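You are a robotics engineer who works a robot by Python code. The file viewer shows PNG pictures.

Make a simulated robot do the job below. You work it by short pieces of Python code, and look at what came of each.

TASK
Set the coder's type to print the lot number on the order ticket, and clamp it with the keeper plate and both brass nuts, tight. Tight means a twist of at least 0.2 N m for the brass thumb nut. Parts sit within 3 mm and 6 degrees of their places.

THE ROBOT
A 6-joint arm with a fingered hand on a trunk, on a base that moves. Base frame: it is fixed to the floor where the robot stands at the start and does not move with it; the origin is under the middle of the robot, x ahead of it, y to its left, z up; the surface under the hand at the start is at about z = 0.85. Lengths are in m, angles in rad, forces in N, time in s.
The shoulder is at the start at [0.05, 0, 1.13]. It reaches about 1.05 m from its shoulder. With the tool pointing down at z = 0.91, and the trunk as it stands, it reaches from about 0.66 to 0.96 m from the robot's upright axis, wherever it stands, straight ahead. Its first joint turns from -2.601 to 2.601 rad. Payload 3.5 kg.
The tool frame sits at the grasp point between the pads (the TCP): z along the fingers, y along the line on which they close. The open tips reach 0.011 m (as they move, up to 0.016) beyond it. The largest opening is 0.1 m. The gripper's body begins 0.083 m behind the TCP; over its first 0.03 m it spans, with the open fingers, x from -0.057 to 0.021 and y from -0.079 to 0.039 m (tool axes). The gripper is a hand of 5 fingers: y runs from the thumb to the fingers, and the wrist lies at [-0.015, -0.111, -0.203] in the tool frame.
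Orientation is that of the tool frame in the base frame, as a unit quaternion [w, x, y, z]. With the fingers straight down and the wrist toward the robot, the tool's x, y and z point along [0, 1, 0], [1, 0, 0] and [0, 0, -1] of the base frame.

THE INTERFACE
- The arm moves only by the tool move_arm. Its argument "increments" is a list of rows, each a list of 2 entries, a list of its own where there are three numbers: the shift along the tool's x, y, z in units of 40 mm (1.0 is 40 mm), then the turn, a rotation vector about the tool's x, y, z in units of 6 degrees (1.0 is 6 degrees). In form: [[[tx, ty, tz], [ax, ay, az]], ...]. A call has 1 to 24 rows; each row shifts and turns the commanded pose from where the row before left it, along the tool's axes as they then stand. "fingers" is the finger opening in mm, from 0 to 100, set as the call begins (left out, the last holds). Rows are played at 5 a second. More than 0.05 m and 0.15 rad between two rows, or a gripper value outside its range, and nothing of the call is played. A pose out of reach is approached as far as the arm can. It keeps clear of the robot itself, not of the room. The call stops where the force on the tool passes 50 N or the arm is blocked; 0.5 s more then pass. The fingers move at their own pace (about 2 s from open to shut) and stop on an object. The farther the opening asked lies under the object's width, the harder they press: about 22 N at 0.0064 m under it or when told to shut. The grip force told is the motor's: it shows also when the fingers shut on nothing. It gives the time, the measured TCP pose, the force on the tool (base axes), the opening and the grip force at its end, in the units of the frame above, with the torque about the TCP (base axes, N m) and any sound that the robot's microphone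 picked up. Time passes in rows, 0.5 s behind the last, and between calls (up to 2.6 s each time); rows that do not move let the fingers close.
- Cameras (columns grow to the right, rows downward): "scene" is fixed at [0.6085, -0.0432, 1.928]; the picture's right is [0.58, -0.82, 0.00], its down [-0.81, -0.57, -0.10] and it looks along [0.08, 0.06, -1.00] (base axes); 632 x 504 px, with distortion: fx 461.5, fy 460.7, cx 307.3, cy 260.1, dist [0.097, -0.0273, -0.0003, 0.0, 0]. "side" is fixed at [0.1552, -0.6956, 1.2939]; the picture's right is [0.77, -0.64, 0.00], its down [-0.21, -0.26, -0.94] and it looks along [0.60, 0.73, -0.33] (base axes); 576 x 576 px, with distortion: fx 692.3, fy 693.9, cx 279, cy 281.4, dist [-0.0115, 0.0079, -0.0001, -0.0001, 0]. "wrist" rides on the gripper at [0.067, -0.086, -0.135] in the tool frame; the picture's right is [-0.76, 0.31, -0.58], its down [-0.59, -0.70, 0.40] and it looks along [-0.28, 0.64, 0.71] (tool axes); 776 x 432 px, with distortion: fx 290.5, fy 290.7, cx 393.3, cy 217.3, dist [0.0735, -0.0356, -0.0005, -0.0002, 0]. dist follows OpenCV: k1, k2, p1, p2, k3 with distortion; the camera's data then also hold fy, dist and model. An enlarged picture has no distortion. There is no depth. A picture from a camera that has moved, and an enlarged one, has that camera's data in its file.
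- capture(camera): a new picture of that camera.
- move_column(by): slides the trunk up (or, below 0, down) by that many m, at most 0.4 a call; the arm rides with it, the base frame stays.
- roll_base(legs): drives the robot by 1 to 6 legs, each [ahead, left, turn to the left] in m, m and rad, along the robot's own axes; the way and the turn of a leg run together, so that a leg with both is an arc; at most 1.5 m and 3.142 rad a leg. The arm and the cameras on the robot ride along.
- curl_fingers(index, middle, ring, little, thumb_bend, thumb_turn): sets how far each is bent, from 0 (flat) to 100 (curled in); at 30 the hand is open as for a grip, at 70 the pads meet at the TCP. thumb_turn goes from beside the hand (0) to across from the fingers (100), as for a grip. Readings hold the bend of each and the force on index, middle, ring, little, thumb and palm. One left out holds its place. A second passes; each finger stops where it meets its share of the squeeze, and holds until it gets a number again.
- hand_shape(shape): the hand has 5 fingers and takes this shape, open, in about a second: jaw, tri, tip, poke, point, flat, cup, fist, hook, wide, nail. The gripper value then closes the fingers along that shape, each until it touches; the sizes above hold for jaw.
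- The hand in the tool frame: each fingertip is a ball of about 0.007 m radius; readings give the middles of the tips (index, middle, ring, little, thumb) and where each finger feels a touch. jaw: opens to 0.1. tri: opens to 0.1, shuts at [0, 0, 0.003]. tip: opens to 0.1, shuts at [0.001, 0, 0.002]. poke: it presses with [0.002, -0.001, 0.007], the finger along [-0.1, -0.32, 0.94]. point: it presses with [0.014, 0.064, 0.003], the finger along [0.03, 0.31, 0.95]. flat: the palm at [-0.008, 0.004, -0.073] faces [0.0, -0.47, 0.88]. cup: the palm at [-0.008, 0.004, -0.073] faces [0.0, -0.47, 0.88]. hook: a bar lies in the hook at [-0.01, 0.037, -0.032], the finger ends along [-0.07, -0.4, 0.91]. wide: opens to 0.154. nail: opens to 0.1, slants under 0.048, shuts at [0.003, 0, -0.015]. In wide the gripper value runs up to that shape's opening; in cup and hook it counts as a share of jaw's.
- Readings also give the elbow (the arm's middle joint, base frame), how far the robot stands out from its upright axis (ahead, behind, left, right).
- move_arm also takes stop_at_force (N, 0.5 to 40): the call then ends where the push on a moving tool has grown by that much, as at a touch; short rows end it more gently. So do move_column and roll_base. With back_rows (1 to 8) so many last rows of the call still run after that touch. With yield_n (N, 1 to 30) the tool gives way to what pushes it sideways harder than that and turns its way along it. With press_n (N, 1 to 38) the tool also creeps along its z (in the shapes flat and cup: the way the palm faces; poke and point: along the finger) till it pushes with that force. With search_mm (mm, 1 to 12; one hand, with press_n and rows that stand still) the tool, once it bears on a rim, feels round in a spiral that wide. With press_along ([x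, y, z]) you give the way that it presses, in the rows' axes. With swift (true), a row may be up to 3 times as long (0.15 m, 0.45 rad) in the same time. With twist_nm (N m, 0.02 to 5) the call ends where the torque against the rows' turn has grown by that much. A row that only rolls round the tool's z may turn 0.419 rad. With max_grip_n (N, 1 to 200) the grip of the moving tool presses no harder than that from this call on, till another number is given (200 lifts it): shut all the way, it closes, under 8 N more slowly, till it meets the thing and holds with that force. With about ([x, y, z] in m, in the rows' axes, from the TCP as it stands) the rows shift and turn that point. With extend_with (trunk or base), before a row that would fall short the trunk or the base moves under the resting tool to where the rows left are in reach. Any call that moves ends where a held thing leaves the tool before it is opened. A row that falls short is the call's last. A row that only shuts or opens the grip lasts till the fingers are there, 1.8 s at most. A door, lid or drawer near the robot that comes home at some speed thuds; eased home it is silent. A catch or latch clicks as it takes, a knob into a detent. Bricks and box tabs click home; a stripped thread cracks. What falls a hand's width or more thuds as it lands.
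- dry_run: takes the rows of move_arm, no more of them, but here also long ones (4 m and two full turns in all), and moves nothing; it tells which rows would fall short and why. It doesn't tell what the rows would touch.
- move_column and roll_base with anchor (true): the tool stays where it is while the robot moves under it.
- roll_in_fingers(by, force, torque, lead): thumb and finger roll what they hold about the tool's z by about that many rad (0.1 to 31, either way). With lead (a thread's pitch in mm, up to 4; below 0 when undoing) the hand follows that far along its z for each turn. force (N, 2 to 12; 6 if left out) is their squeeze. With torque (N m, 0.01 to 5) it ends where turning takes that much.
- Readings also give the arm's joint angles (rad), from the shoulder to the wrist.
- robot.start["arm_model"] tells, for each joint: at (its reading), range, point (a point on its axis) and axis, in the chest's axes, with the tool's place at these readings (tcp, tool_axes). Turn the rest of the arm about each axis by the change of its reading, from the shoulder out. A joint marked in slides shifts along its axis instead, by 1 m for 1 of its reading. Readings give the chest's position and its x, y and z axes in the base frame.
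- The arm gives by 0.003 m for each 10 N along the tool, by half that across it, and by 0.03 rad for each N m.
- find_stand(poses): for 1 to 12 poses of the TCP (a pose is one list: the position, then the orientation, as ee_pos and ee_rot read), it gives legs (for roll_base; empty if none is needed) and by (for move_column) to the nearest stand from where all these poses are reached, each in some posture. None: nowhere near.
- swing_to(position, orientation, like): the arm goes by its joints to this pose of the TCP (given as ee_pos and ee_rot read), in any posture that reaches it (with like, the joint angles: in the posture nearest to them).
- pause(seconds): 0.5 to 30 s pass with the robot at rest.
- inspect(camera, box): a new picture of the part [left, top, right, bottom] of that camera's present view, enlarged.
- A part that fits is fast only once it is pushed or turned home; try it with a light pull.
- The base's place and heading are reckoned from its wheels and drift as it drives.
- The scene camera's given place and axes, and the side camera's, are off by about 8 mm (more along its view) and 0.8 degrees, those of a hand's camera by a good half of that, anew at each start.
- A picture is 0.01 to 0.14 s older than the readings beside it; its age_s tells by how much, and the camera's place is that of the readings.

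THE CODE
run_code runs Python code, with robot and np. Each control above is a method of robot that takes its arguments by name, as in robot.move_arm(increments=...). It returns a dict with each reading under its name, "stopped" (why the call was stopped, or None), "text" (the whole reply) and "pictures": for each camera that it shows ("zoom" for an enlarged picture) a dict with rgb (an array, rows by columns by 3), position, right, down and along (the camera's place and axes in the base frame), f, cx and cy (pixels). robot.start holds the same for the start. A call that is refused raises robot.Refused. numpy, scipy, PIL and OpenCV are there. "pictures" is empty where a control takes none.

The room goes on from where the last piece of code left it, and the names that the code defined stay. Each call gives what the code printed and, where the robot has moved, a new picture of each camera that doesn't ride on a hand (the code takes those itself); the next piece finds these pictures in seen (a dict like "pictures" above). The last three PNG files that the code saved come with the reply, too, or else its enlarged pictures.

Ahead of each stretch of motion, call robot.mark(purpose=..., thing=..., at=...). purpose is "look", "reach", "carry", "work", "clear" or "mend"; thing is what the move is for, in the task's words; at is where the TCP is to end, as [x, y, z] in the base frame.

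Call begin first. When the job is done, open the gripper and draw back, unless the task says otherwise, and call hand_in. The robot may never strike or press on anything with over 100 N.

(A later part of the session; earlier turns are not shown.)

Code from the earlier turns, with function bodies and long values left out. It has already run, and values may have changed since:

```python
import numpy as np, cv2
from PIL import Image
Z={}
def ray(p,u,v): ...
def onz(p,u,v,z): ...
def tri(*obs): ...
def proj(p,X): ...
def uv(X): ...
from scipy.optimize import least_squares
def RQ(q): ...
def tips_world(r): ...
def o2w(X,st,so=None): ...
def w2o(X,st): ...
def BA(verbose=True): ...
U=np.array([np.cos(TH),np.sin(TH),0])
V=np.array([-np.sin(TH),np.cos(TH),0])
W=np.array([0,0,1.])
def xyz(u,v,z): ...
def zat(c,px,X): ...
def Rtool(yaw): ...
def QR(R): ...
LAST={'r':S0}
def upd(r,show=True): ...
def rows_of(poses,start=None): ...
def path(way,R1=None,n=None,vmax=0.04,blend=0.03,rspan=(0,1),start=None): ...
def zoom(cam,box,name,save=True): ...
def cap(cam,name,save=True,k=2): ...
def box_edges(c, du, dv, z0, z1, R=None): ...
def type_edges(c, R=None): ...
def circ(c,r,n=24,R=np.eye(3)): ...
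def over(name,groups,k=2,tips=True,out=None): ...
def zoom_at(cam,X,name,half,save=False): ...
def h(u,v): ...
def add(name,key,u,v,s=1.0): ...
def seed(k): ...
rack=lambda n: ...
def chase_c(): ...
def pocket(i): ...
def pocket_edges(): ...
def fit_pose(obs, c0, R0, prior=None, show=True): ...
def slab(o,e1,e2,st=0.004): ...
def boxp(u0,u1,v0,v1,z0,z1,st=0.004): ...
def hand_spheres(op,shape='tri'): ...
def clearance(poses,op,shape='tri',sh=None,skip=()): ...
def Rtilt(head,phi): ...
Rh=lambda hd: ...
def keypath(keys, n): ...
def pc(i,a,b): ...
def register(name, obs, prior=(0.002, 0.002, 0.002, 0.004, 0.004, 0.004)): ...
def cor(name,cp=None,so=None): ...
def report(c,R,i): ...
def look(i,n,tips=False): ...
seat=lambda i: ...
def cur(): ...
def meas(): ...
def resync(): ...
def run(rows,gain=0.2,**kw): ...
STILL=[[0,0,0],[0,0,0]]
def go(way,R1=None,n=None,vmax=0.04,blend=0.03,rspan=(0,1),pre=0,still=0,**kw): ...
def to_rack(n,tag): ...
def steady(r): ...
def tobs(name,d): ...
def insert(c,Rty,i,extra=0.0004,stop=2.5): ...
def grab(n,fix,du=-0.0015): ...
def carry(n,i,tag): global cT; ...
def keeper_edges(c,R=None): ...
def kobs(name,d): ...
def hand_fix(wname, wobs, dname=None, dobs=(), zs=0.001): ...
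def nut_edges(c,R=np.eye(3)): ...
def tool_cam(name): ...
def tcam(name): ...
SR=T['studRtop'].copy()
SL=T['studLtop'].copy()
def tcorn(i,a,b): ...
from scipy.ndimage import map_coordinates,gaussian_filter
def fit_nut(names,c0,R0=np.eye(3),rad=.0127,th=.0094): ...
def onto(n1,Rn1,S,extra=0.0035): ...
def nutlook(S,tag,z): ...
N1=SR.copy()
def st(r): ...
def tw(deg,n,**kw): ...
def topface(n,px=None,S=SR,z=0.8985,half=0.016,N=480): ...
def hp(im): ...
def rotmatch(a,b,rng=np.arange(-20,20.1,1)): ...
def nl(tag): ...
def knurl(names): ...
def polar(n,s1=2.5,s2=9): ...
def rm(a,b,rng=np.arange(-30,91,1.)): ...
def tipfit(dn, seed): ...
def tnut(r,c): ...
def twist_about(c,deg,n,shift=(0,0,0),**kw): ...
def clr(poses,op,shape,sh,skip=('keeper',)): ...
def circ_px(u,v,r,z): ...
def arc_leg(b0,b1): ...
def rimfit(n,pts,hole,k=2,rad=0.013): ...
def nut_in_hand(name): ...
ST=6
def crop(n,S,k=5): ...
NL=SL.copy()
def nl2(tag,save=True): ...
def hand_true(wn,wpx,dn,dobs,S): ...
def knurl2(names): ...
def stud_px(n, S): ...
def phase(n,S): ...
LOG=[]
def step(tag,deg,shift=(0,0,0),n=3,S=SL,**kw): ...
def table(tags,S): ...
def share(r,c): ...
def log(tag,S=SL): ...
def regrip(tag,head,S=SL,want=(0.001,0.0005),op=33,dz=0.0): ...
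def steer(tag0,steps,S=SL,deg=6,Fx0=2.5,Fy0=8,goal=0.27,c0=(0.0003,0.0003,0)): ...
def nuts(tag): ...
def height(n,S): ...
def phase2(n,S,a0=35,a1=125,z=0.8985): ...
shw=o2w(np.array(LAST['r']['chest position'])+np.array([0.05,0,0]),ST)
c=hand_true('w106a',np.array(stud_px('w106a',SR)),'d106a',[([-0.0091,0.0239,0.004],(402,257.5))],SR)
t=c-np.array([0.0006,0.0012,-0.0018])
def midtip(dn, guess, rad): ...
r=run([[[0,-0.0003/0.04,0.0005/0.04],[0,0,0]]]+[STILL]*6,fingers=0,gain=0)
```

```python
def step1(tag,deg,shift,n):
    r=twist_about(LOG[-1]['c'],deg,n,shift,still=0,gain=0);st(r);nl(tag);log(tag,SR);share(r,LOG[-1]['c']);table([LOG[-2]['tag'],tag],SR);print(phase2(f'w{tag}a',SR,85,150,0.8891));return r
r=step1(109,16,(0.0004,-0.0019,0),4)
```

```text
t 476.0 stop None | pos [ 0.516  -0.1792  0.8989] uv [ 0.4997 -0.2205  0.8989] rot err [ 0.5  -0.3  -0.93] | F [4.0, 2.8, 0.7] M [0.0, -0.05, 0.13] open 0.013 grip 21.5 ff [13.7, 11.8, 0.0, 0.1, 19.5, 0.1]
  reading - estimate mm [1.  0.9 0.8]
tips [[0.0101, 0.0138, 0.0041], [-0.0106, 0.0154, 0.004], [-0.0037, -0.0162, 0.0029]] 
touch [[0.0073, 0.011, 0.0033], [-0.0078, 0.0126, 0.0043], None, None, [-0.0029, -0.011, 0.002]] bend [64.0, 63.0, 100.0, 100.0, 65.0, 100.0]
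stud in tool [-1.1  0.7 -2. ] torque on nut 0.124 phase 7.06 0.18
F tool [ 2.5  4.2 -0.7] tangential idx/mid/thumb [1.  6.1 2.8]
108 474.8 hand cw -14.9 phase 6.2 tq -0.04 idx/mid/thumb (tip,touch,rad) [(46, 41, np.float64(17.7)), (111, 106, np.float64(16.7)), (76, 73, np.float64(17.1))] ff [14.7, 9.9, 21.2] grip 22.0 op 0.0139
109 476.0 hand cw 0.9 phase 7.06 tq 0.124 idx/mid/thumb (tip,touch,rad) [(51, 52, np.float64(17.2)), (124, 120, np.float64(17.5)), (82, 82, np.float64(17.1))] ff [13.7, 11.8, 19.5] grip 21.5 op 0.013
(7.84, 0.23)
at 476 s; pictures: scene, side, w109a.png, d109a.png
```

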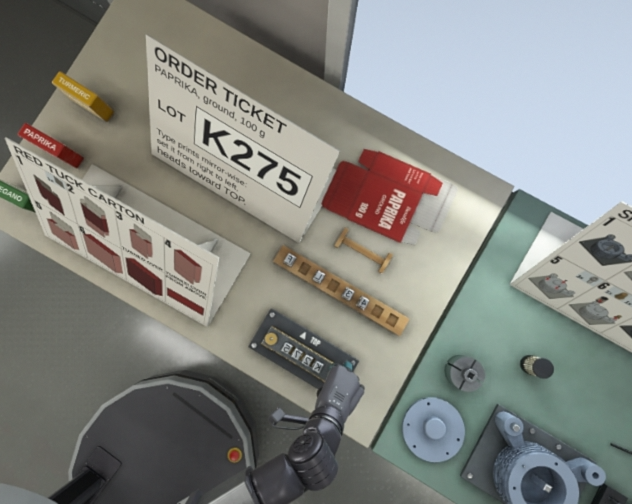

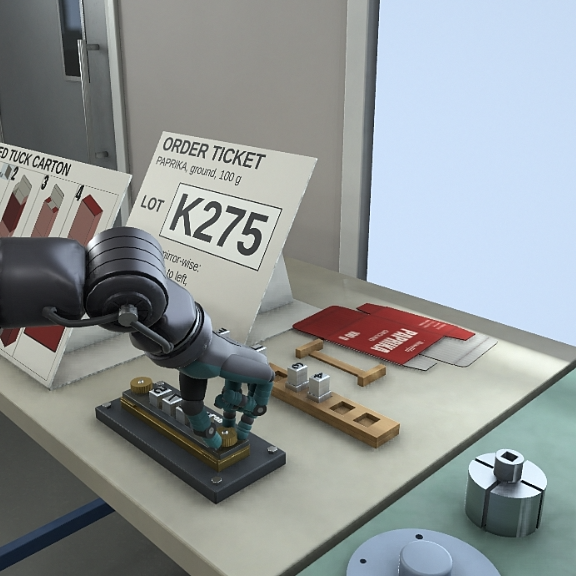

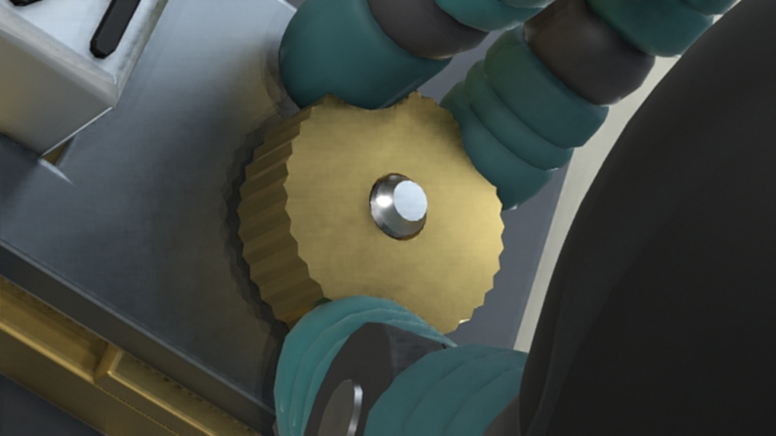

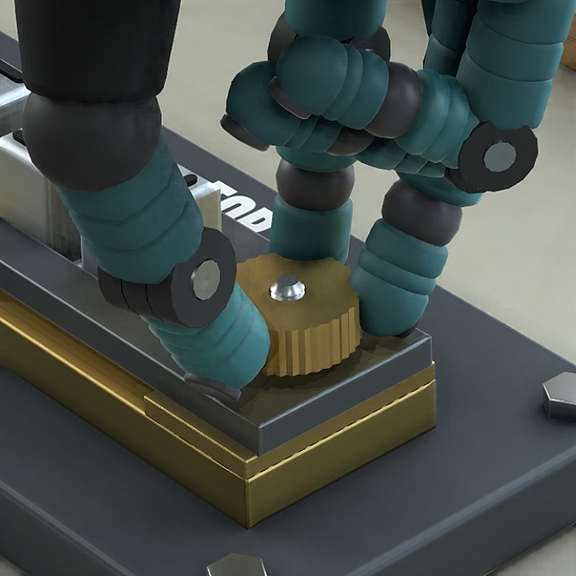

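```python
r=step1(110,12,(-0.0003,-0.0020,0),3)
```

```text
t 477.0 stop None | pos [ 0.516  -0.1804  0.8984] uv [ 0.4996 -0.2217  0.8984] rot err [  0.27  -0.56 -12.69] | F [7.0, -2.9, 0.9] M [0.07, -0.07, 0.07] open 0.0137 grip 21.3 ff [17.7, 10.4, 0.1, 0.0, 20.2, 0.0]
  reading - estimate mm [ 2.7 -0.3  0.3]
tips [[0.0091, 0.0162, 0.0041], [-0.0075, 0.0149, 0.0033], [-0.0035, -0.0149, 0.0019]] 
touch [[0.008, 0.0129, 0.0041], [-0.0046, 0.0126, 0.0042], None, None, [-0.0017, -0.0101, 0.0017]] bend [61.0, 63.0, 100.0, 100.0, 65.0, 100.0]
stud in tool [ 0.2  1.3 -2. ] torque on nut 0.074 phase 7.1 0.17
F tool [-1.9  7.3 -0.8] tangential idx/mid/thumb [-0.8  3.2  3.5]
109 476.0 hand cw 0.9 phase 7.06 tq 0.124 idx/mid/thumb (tip,touch,rad) [(51, 52, np.float64(17.2)), (124, 120, np.float64(17.5)), (82, 82, np.float64(17.1))] ff [13.7, 11.8, 19.5] grip 21.5 op 0.013
110 477.0 hand cw 12.7 phase 7.1 tq 0.074 idx/mid/thumb (tip,touch,rad) [(72, 69, np.float64(17.3)), (132, 126, np.float64(15.6)), (90, 93, np.float64(16.6))] ff [17.7, 10.4, 20.2] grip 21.3 op 0.0137
(0.92, 0.15)
at 477 s; pictures: scene, side, w110a.png, d110a.png
```

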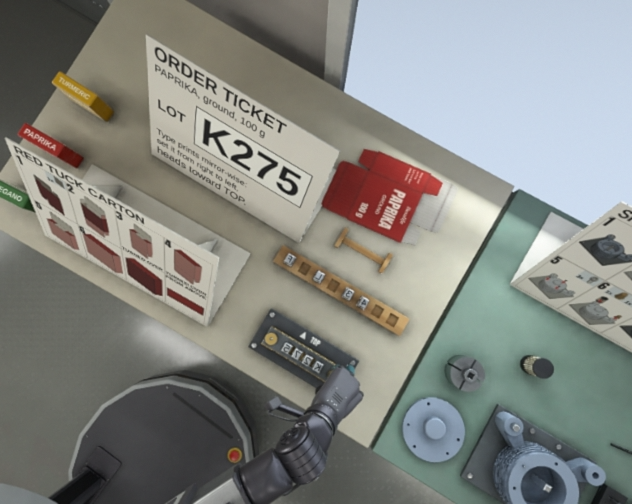

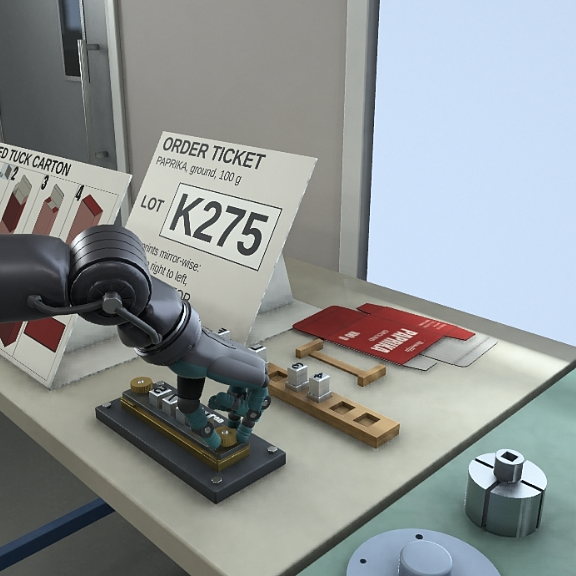

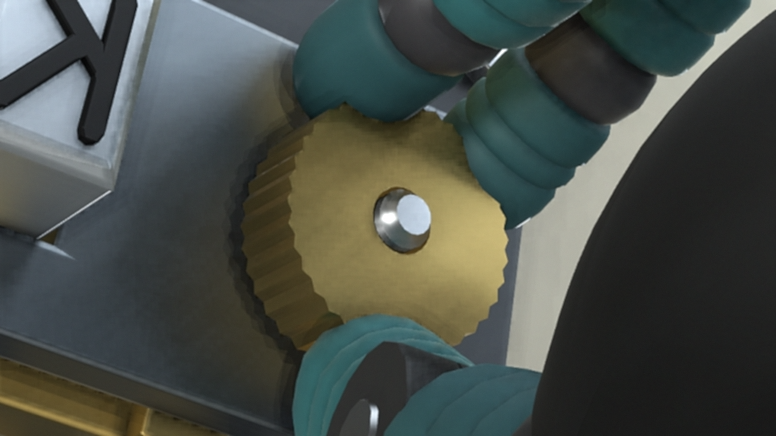

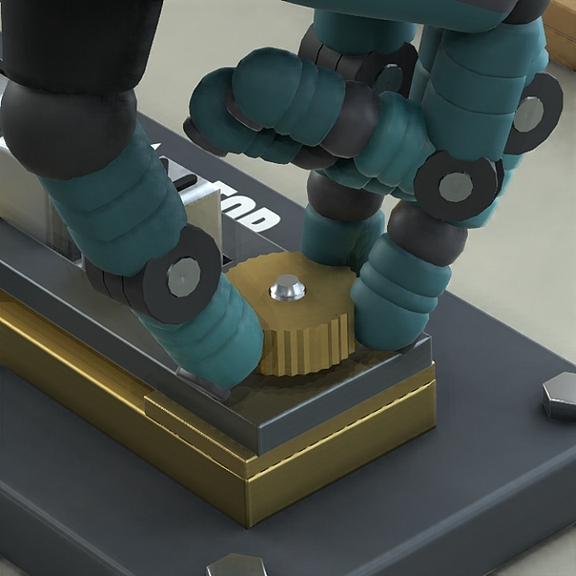

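```python
r=step1(111,11,(0.0003,-0.0015,0),3)
```

```text
t 478.0 stop None | pos [ 0.5154 -0.1816  0.8977] uv [ 0.4989 -0.2229  0.8977] rot err [  0.42  -0.39 -23.62] | F [8.0, -2.9, -0.3] M [-0.01, -0.06, 0.3] open 0.0132 grip 21.7 ff [21.8, 10.6, 0.0, 0.0, 23.3, 0.0]
  reading - estimate mm [ 3.3 -2.4 -0.4]
tips [[0.0098, 0.0162, 0.0041], [-0.0075, 0.0149, 0.0033], [-0.0032, -0.0146, 0.0024]] 
touch [[0.0081, 0.0132, 0.0037], [-0.0062, 0.0111, 0.0041], None, None, [-0.0007, -0.0114, 0.0022]] bend [61.0, 64.0, 100.0, 100.0, 65.0, 100.0]
stud in tool [ 2.5  1.  -2. ] torque on nut 0.321 phase 8.94 0.17
F tool [-0.1  8.5  0.3] tangential idx/mid/thumb [10.2  5.6  9.9]
110 477.0 hand cw 12.7 phase 7.1 tq 0.074 idx/mid/thumb (tip,touch,rad) [(72, 69, np.float64(17.3)), (132, 126, np.float64(15.6)), (90, 93, np.float64(16.6))] ff [17.7, 10.4, 20.2] grip 21.3 op 0.0137
111 478.0 hand cw 23.6 phase 8.94 tq 0.321 idx/mid/thumb (tip,touch,rad) [(88, 89, np.float64(16.9)), (149, 154, np.float64(17.1)), (94, 99, np.float64(16.6))] ff [21.8, 10.6, 23.3] grip 21.7 op 0.0132
(1.81, 0.22)
at 478 s; pictures: scene, side, w111a.png, d111a.png
```

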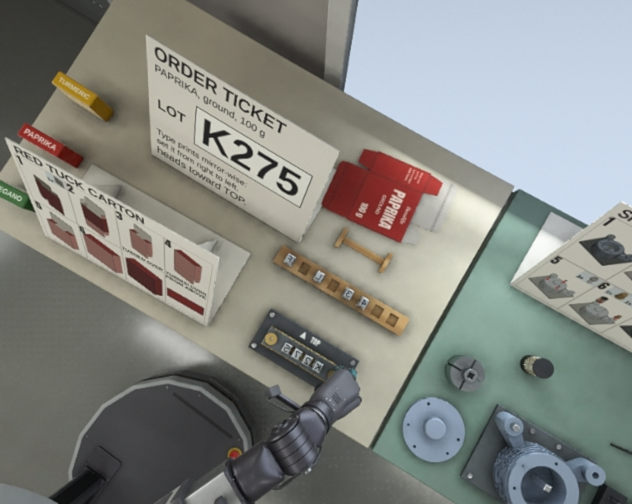

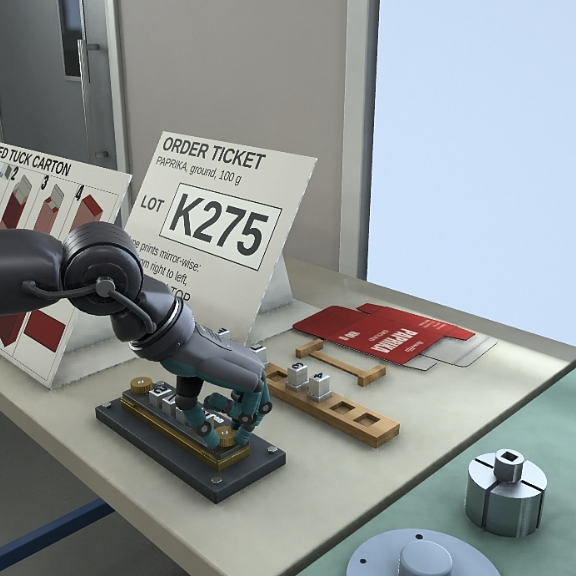

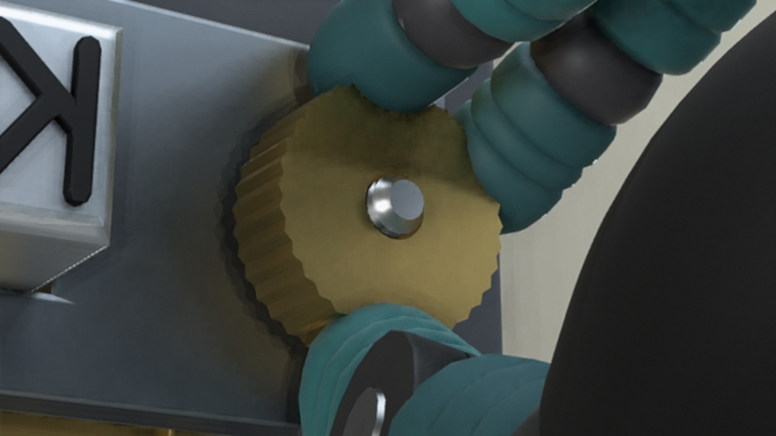

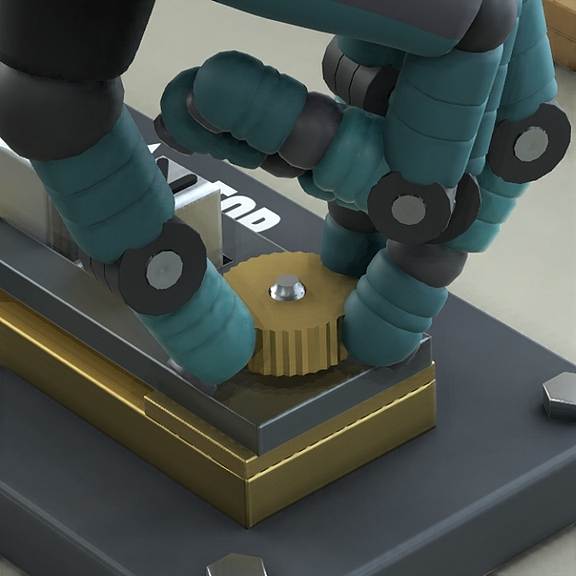

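```python
z=zoom_at('side',N1-W*0.006,'d111b',30,save=False)
im=Z['d111b']['rgb'].astype(float);Image.fromarray(np.clip((im/255)**0.7*255*1.15,0,255).astype(np.uint8)).resize((1152,1152),Image.LANCZOS).save('crop.png')
hand_true('w111a',np.array(stud_px('w111a',SR)),'d111a',[([-0.0075,0.0149,0.0033],midtip('d111a',np.array([382.,322.]),39))],SR)
ims=[Z[n]['rgb'][310:390,225:370] for n in('d105a','d107a','d108a','d109a','d110a','d111a')]
im=np.vstack(ims).astype(float)*1.5
Image.fromarray(np.clip(im,0,255).astype(np.uint8)).resize((145*5,480*3),Image.LANCZOS).save('crop2.png')
print(LAST['r']['text'])
```

```text
w111a TCP uv [ 0.4934 -0.2202  0.8978] stud in tool [ 2.74  0.76 -2.66] [ 0.7 -1.1  2.8 -2.2]
time_s: 478.0
ee_pos: [0.5154, -0.1816, 0.8977]
ee_rot: [0.0, 0.814, 0.581, 0.005]
ft_force: [8.0, -2.9, -0.3]
wrist_torque: [-0.01, -0.06, 0.3]
opening: 0.0132
gripper_force: 21.7
shape: tri
bend: [61.0, 64.0, 100.0, 100.0, 65.0, 100.0]
finger forces: [21.8, 10.6, 0.0, 0.0, 23.3, 0.0]
fingertips: [[0.0098, 0.0162, 0.0041], [-0.0075, 0.0149, 0.0033], [-0.0228, -0.0202, -0.0551], [-0.0317, -0.0175, -0.0633], [-0.0032, -0.0146, 0.0024]]
touch: [[0.0081, 0.0132, 0.0037], [-0.0062, 0.0111, 0.0041], -, -, [-0.0007, -0.0114, 0.0022]]
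joint angles: [0.367, 1.517, 0.0, 0.056, 0.049, -0.867, -0.072]
elbow: [0.3135, -0.1226, 1.106]
joints allow a turn about the tool's z of: [2.269, -2.269]
trunk travel left (down, up): [-0.625, 0.085]
robot x, y, heading: [-0.1428, 0.0369, -0.021]
stands out: [0.709, 0.352, 0.31, 0.311]
chest position: [-0.1433, 0.0406, 1.1305]
chest axes: [[0.9999, -0.017, 0.0], [0.017, 0.9999, 0.0001], [0.0, -0.0001, 1.0]]
at 478 s; pictures: crop.png, crop2.png
```

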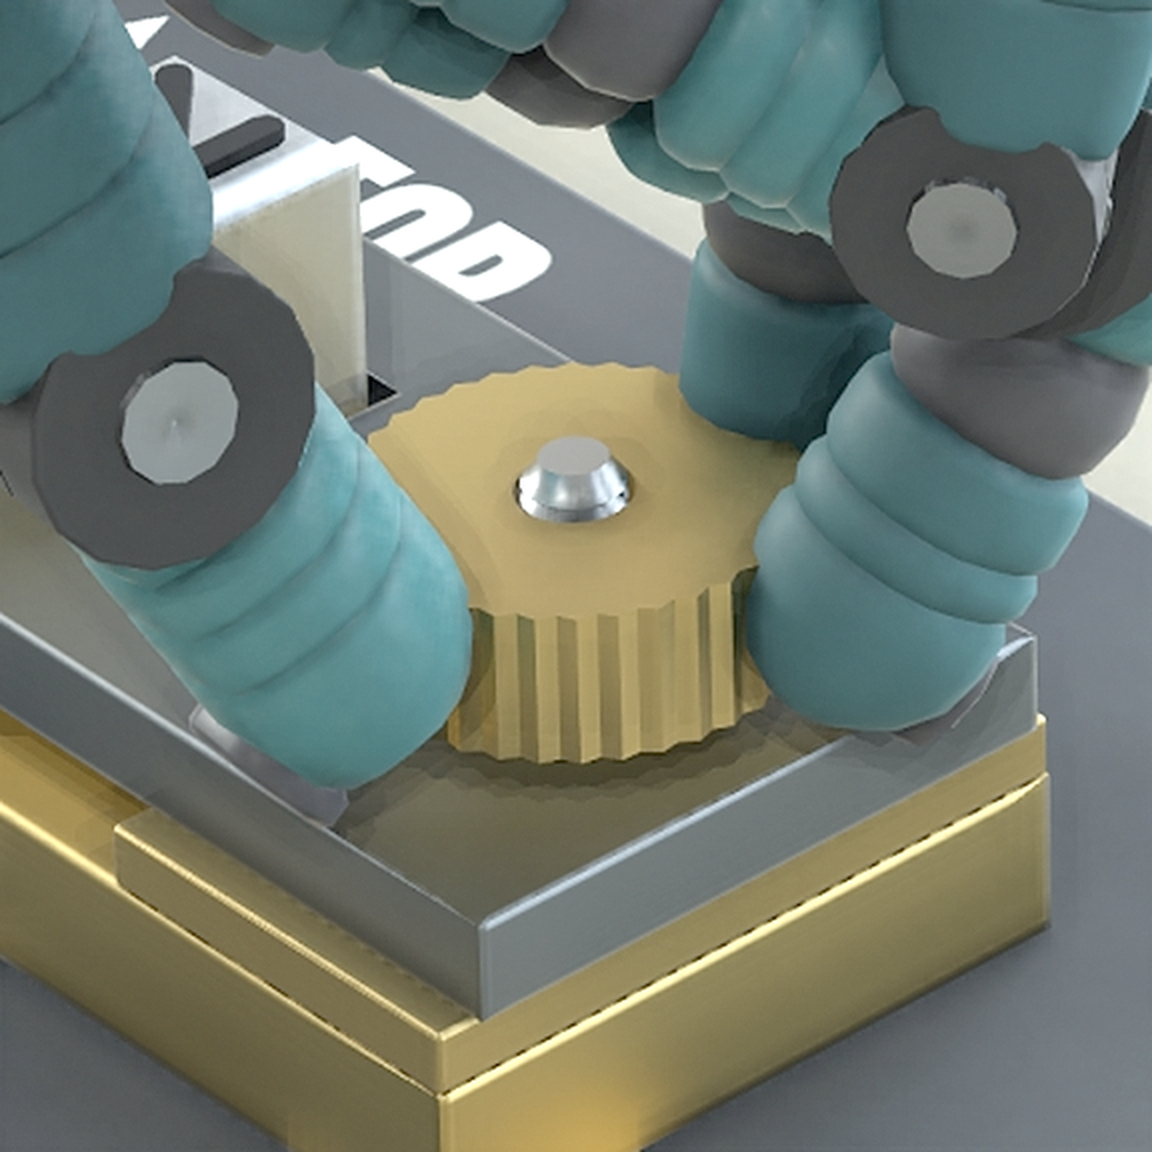

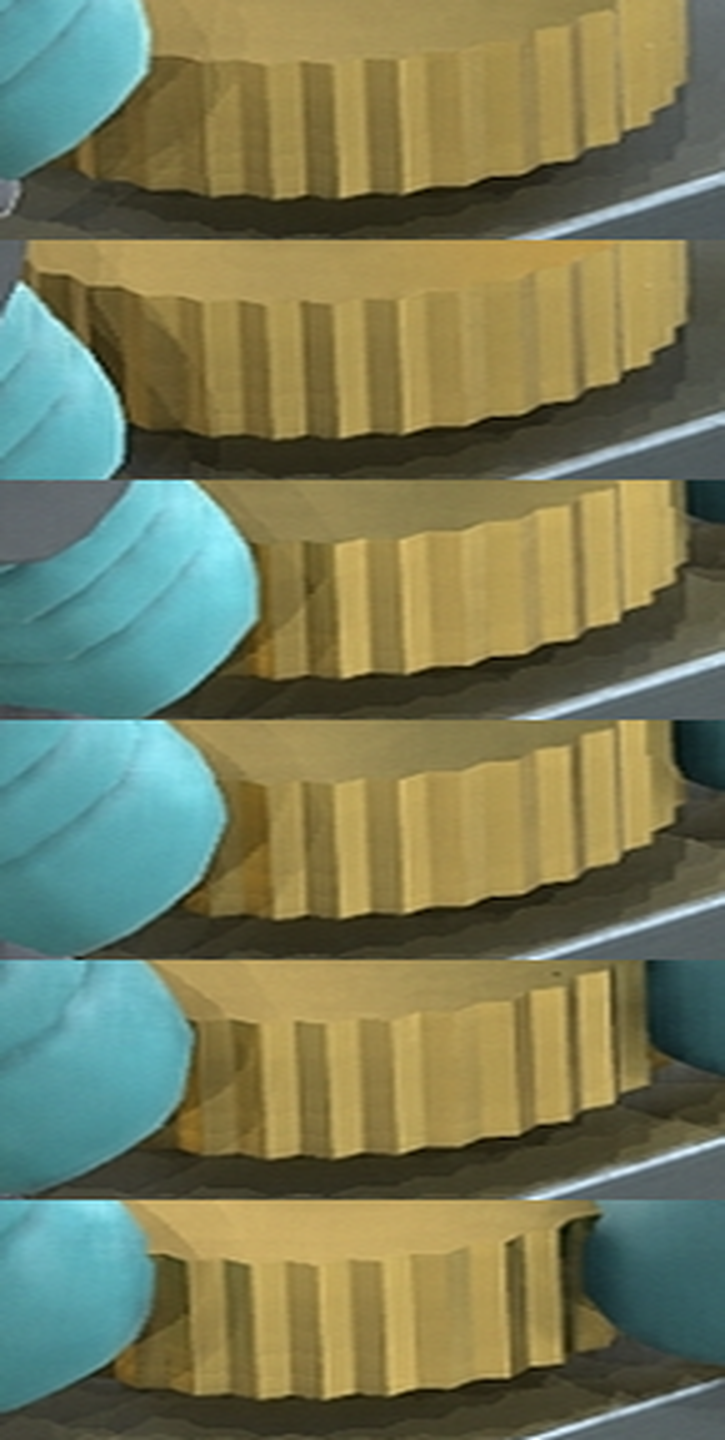

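```python
r=step1(112,6,(0.0003,-0.0005,-0.0009),2)
z=zoom_at('side',N1-W*0.006,'d112b',30,save=False)
im=Z['d112b']['rgb'].astype(float);Image.fromarray(np.clip((im/255)**0.7*255*1.15,0,255).astype(np.uint8)).resize((1152,1152),Image.LANCZOS).save('crop.png')
ims=[Z[n]['rgb'][310:390,225:370] for n in('d107a','d110a','d111a','d112a')]
im=np.vstack(ims).astype(float)*1.5
Image.fromarray(np.clip(im,0,255).astype(np.uint8)).resize((145*5,320*3),Image.LANCZOS).save('crop2.png')
```

```text
t 478.8 stop None | pos [ 0.5149 -0.1813  0.8977] uv [ 0.4985 -0.2225  0.8977] rot err [ -0.15  -0.33 -29.66] | F [8.4, -5.4, -0.1] M [-0.03, -0.11, 0.32] open 0.0132 grip 22.3 ff [23.5, 11.2, 0.1, 0.0, 23.1, 0.0]
  reading - estimate mm [ 3.4 -2.8 -1.3]
tips [[0.0098, 0.0162, 0.0041], [-0.0075, 0.0149, 0.0033], [-0.0032, -0.0146, 0.0024]] 
touch [[0.0081, 0.0128, 0.0048], [-0.0066, 0.0112, 0.0045], None, None, [-0.0014, -0.0107, 0.002]] bend [61.0, 64.0, 100.0, 100.0, 65.0, 100.0]
stud in tool [ 2.6  1.2 -2. ] torque on nut 0.347 phase 3.23 0.17
F tool [-1.3  9.9  0.2] tangential idx/mid/thumb [11.8  4.2 11.8]
111 478.0 hand cw 23.6 phase 8.94 tq 0.321 idx/mid/thumb (tip,touch,rad) [(88, 89, np.float64(16.9)), (149, 154, np.float64(17.1)), (94, 99, np.float64(16.6))] ff [21.8, 10.6, 23.3] grip 21.7 op 0.0132
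112 478.8 hand cw 29.7 phase 3.23 tq 0.347 idx/mid/thumb (tip,touch,rad) [(94, 94, np.float64(16.7)), (156, 162, np.float64(17.0)), (100, 101, np.float64(16.8))] ff [23.5, 11.2, 23.1] grip 22.3 op 0.0132
(6.24, 0.22)
at 479 s; pictures: scene, side, d112a.png, crop.png, crop2.png
```

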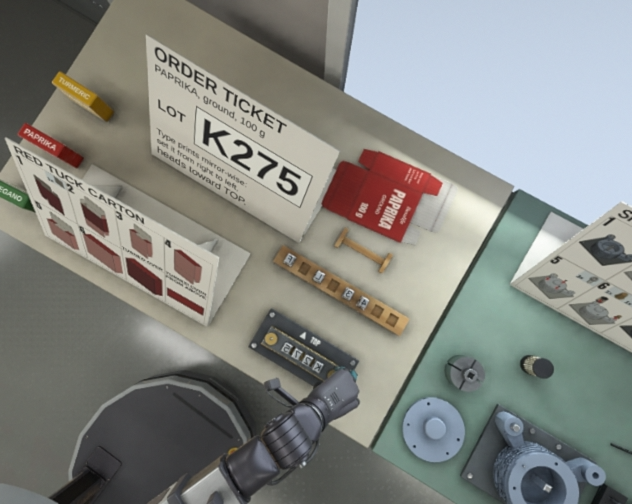

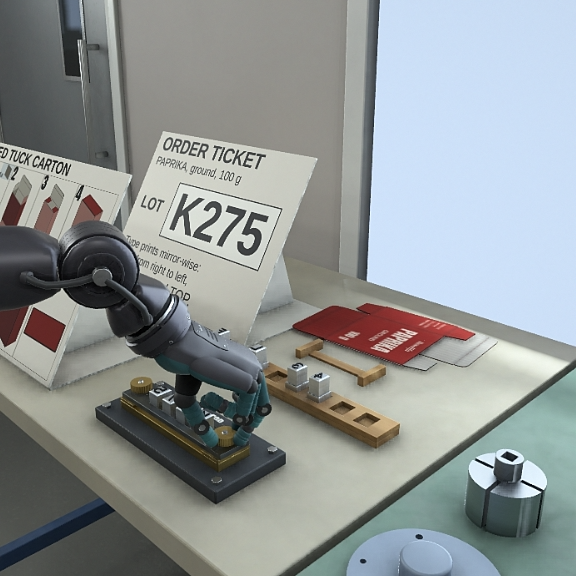

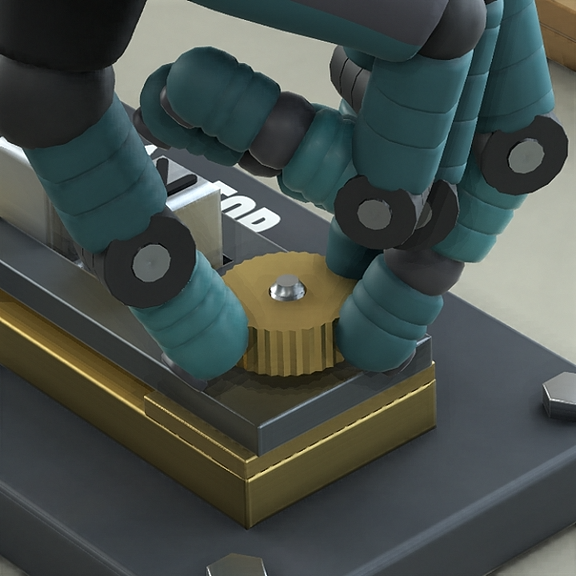

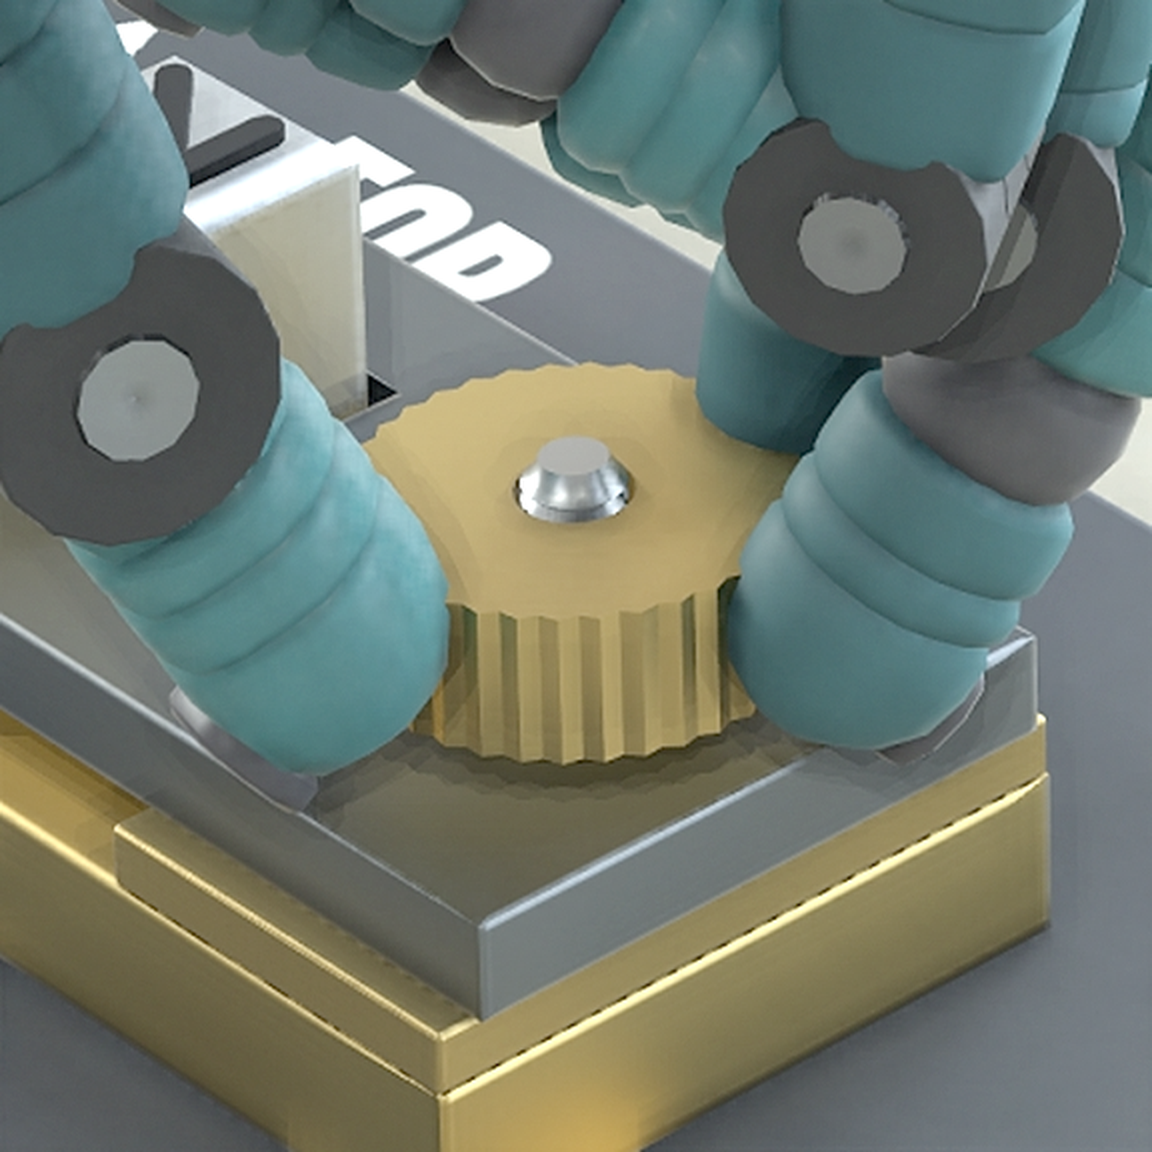

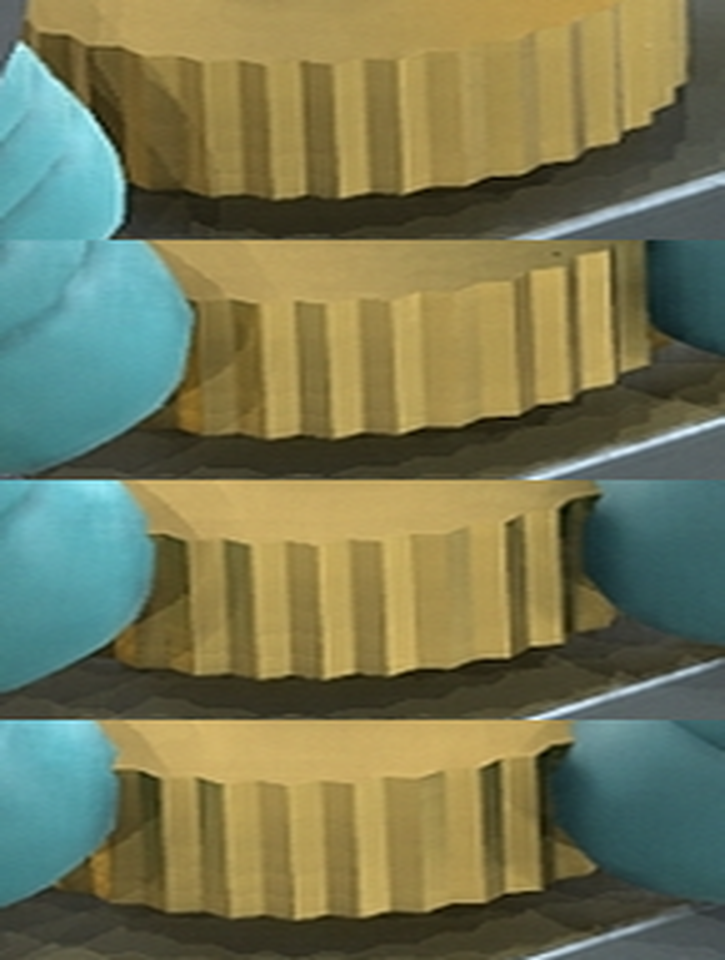

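```python
r=LAST['r'];c=LOG[-1]['c'];p,R=cur();F=R.T@np.array(r['ft_force'])
cc=c+F*0.00022;cc[2]=0;print(cc)
axis=p+R@cc
P=[(axis-R@(cc*.55),R),(axis-R@(cc*.2),R),(axis-R@(cc*.1)+W*0.002,R)]
zs=np.cumsum([0.008,0.015,0.022,0.028,0.03,0.03,0.026,0.018,0.01,0.004])+0.002
for z_ in zs:
    g_=np.clip((z_-0.03)/(zs[-1]-0.03),0,1);g_=g_*g_*(3-2*g_)
    P.append((axis+W*z_+(-U*0.02-V*0.03)*g_,R))
rows=rows_of(P);print(uv(P[-1][0]))
print(robot.dry_run(increments=rows)['text'])
print(clr([(o2w(q,ST),Q) for q,Q in P[4:]],0.06,'tri',shw))
print(clr([(o2w(q,ST),Q) for q,Q in P[-1:]],0.06,'tri',shw))
```

```text
[0.0023 0.0034 0.    ]
[ 0.4792 -0.2495  1.092 ]
every row is in reach
fingertips at the last pose, as now bent (base frame): [[0.517, -0.209, 1.087], [0.508, -0.225, 1.087], [0.47, -0.223, 1.146], [0.469, -0.233, 1.154], [0.483, -0.207, 1.089]]
({'chase': (0.032, 0, [0.0, -0.038, 0.004]), 'studs': (0.03, 0, [-0.009, 0.038, 0.004])}, 0.556)
({}, 0.556)
at 479 s; pictures: scene, side
```

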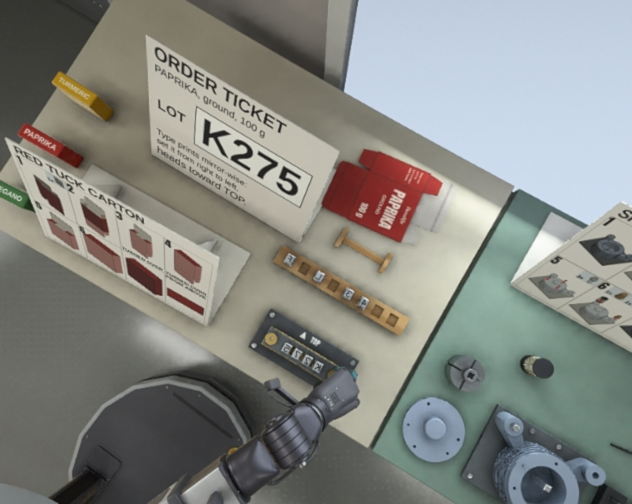

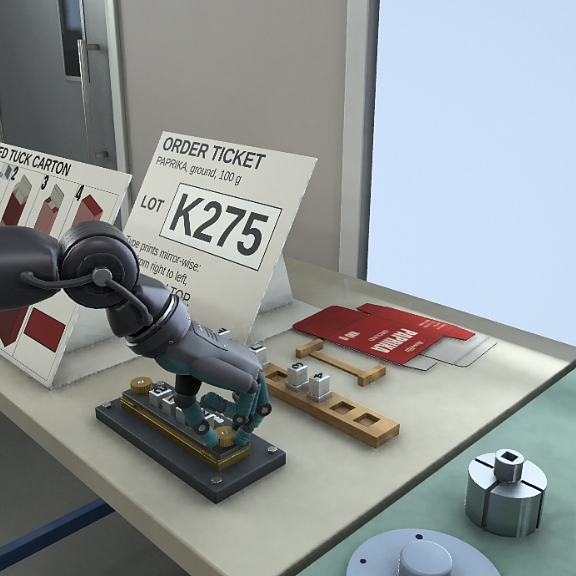

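```python
robot.mark(purpose='clear',thing='right brass thumb nut',at=[float(x) for x in P[-1][0]])
r=run(rows,fingers=60,gain=0)
MID=(SL+SR)/2
cap('wrist','wcur',save=False)
zoom_at('side',N1,'d113a',48);zoom_at('side',NL,'d113l',48)
zoom_at('scene',MID,'s113',70,save=True);zoom_at('side',MID-W*0.015,'d113',105,save=True);zoom_at('wrist',MID,'w113',120,save=True)
print(height('d113a',SR),height('d113l',SL))
```

```text
t 481.7 stop None | pos [ 0.4964 -0.2112  1.0907] uv [ 0.4776 -0.2508  1.0907] rot err [  0.16   0.17 -29.98] | F [0.7, -0.4, -0.6] M [0.02, -0.01, -0.03] open 0.0606 grip 0.0 ff [0.0, 0.0, 0.1, 0.1, 0.0, 0.1]
  reading - estimate mm [-1.6 -1.4 -1.3]
[-2.036, (-2.017, 64)] [-1.653, (-1.622, 120)]
at 482 s; pictures: scene, side, s113.png, d113.png, w113.png
```

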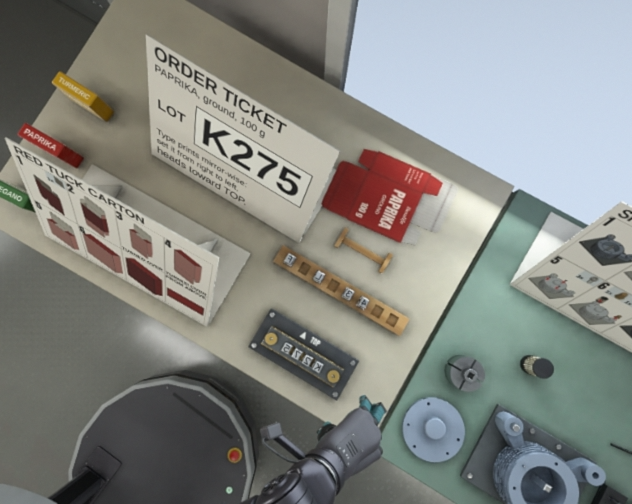

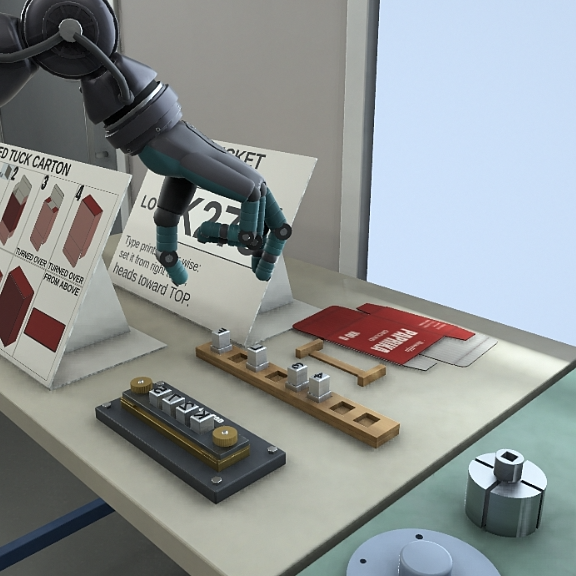

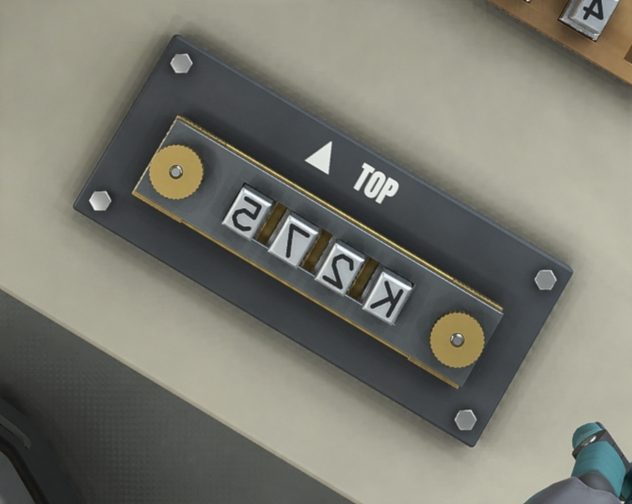

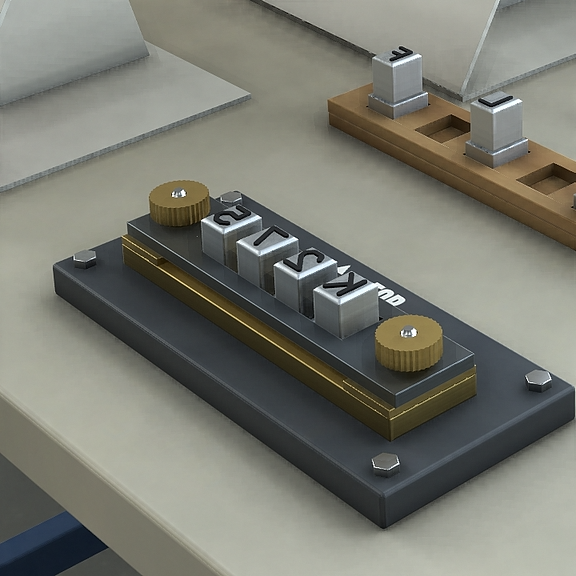

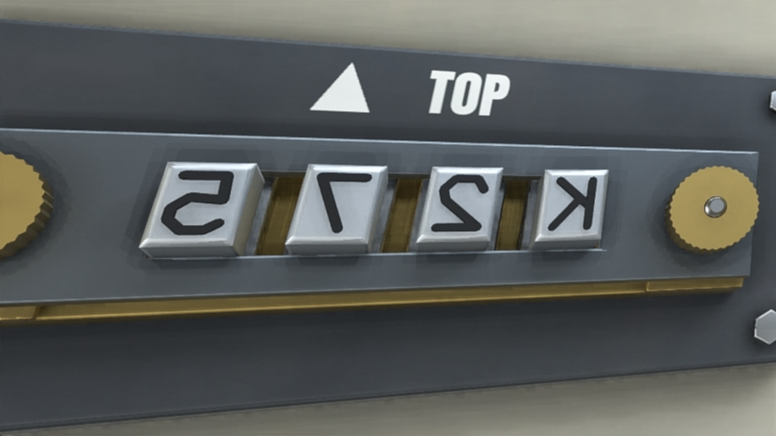

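```python
ims=[Z[n]['rgb'][310:390,215:370] for n in('d107a','d112a','d113a')]+[Z[n]['rgb'][295:375,215:370] for n in('d98a','d104a','d113l')]
im=np.vstack(ims).astype(float)*1.5
Image.fromarray(np.clip(im,0,255).astype(np.uint8)).resize((155*5,480*3),Image.LANCZOS).save('crop2.png')
cap('scene','send',save=False)
a=Z['s0']['rgb'];b=Z['send']['rgb']
d=np.abs(gaussian_filter(a.astype(float),(1,1,0))-gaussian_filter(b.astype(float),(1,1,0))).max(2)
Image.fromarray(np.hstack([a,b,np.repeat(np.clip(d*4,0,255).astype(np.uint8)[...,None],3,2)])).save('crop.png')
w=Image.fromarray(Z['w113']['rgb']).transpose(Image.FLIP_LEFT_RIGHT);w.save('mirror.png')
```

```text
at 482 s; pictures: crop2.png, crop.png, mirror.png
```

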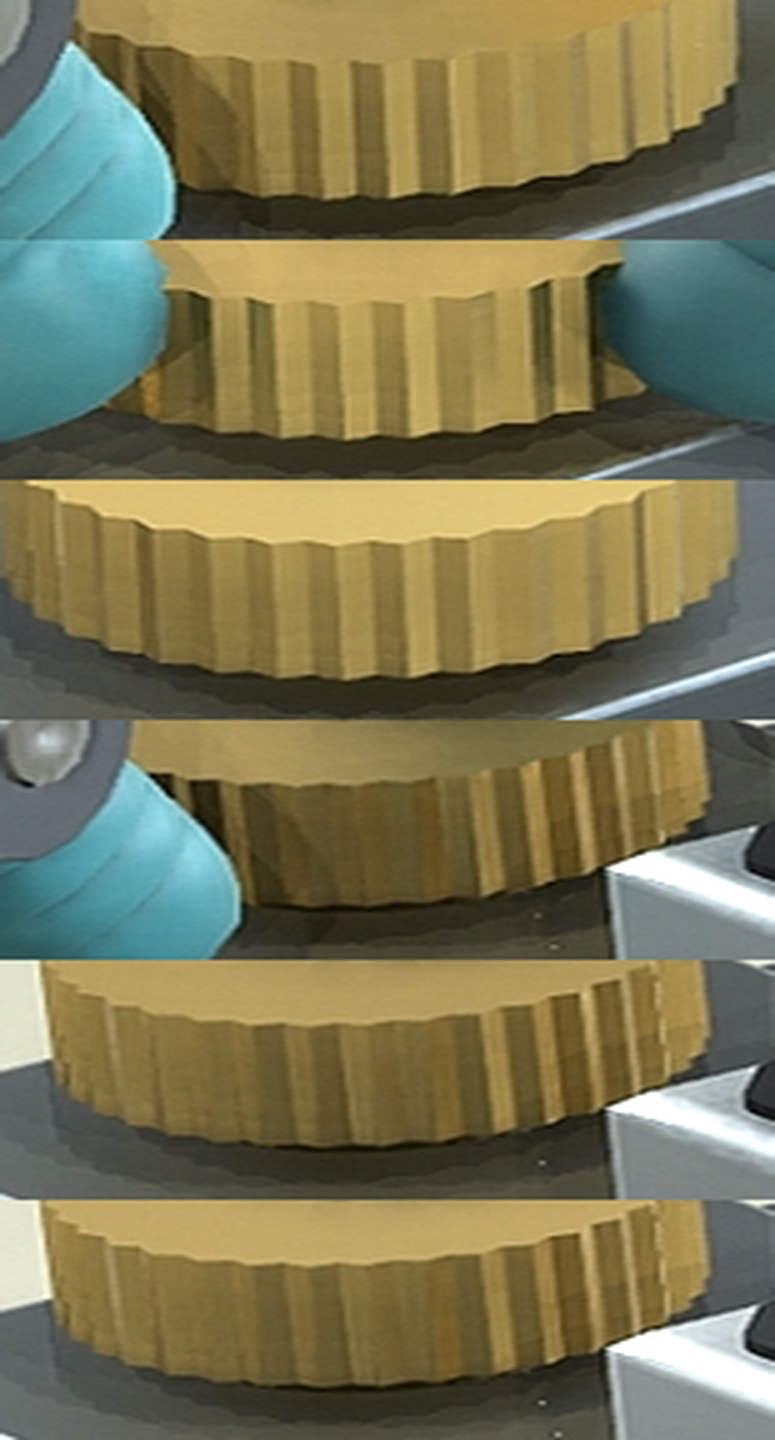

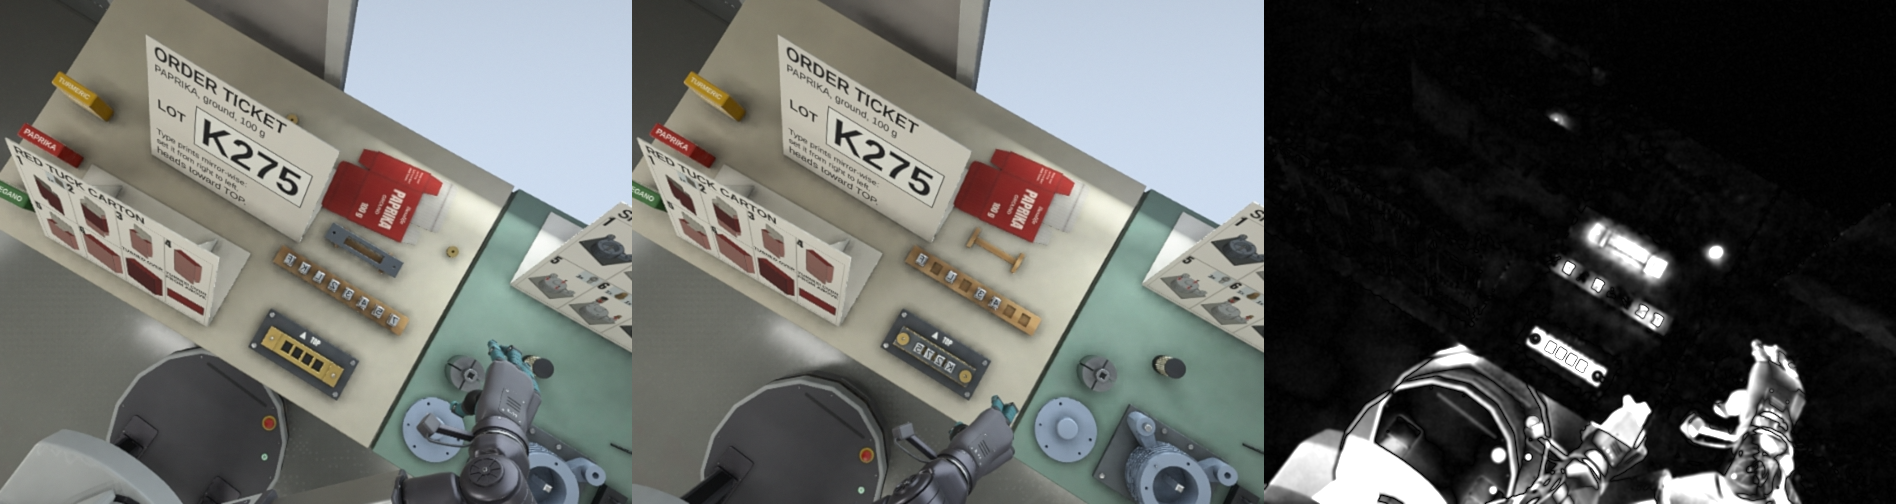

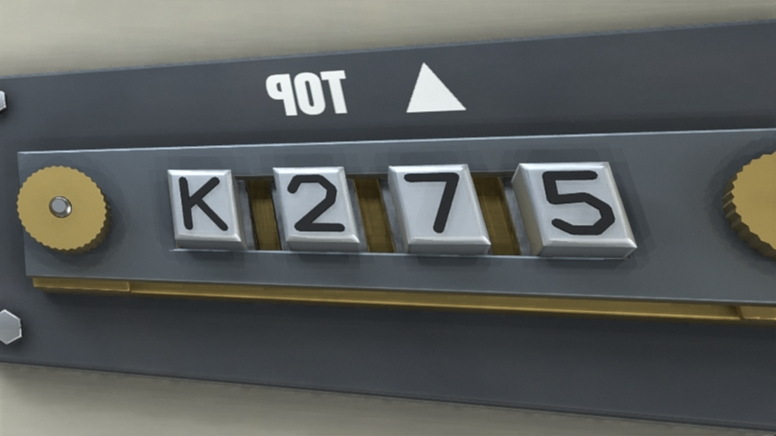

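Request:
hand_in()

```text
Handed in.
```

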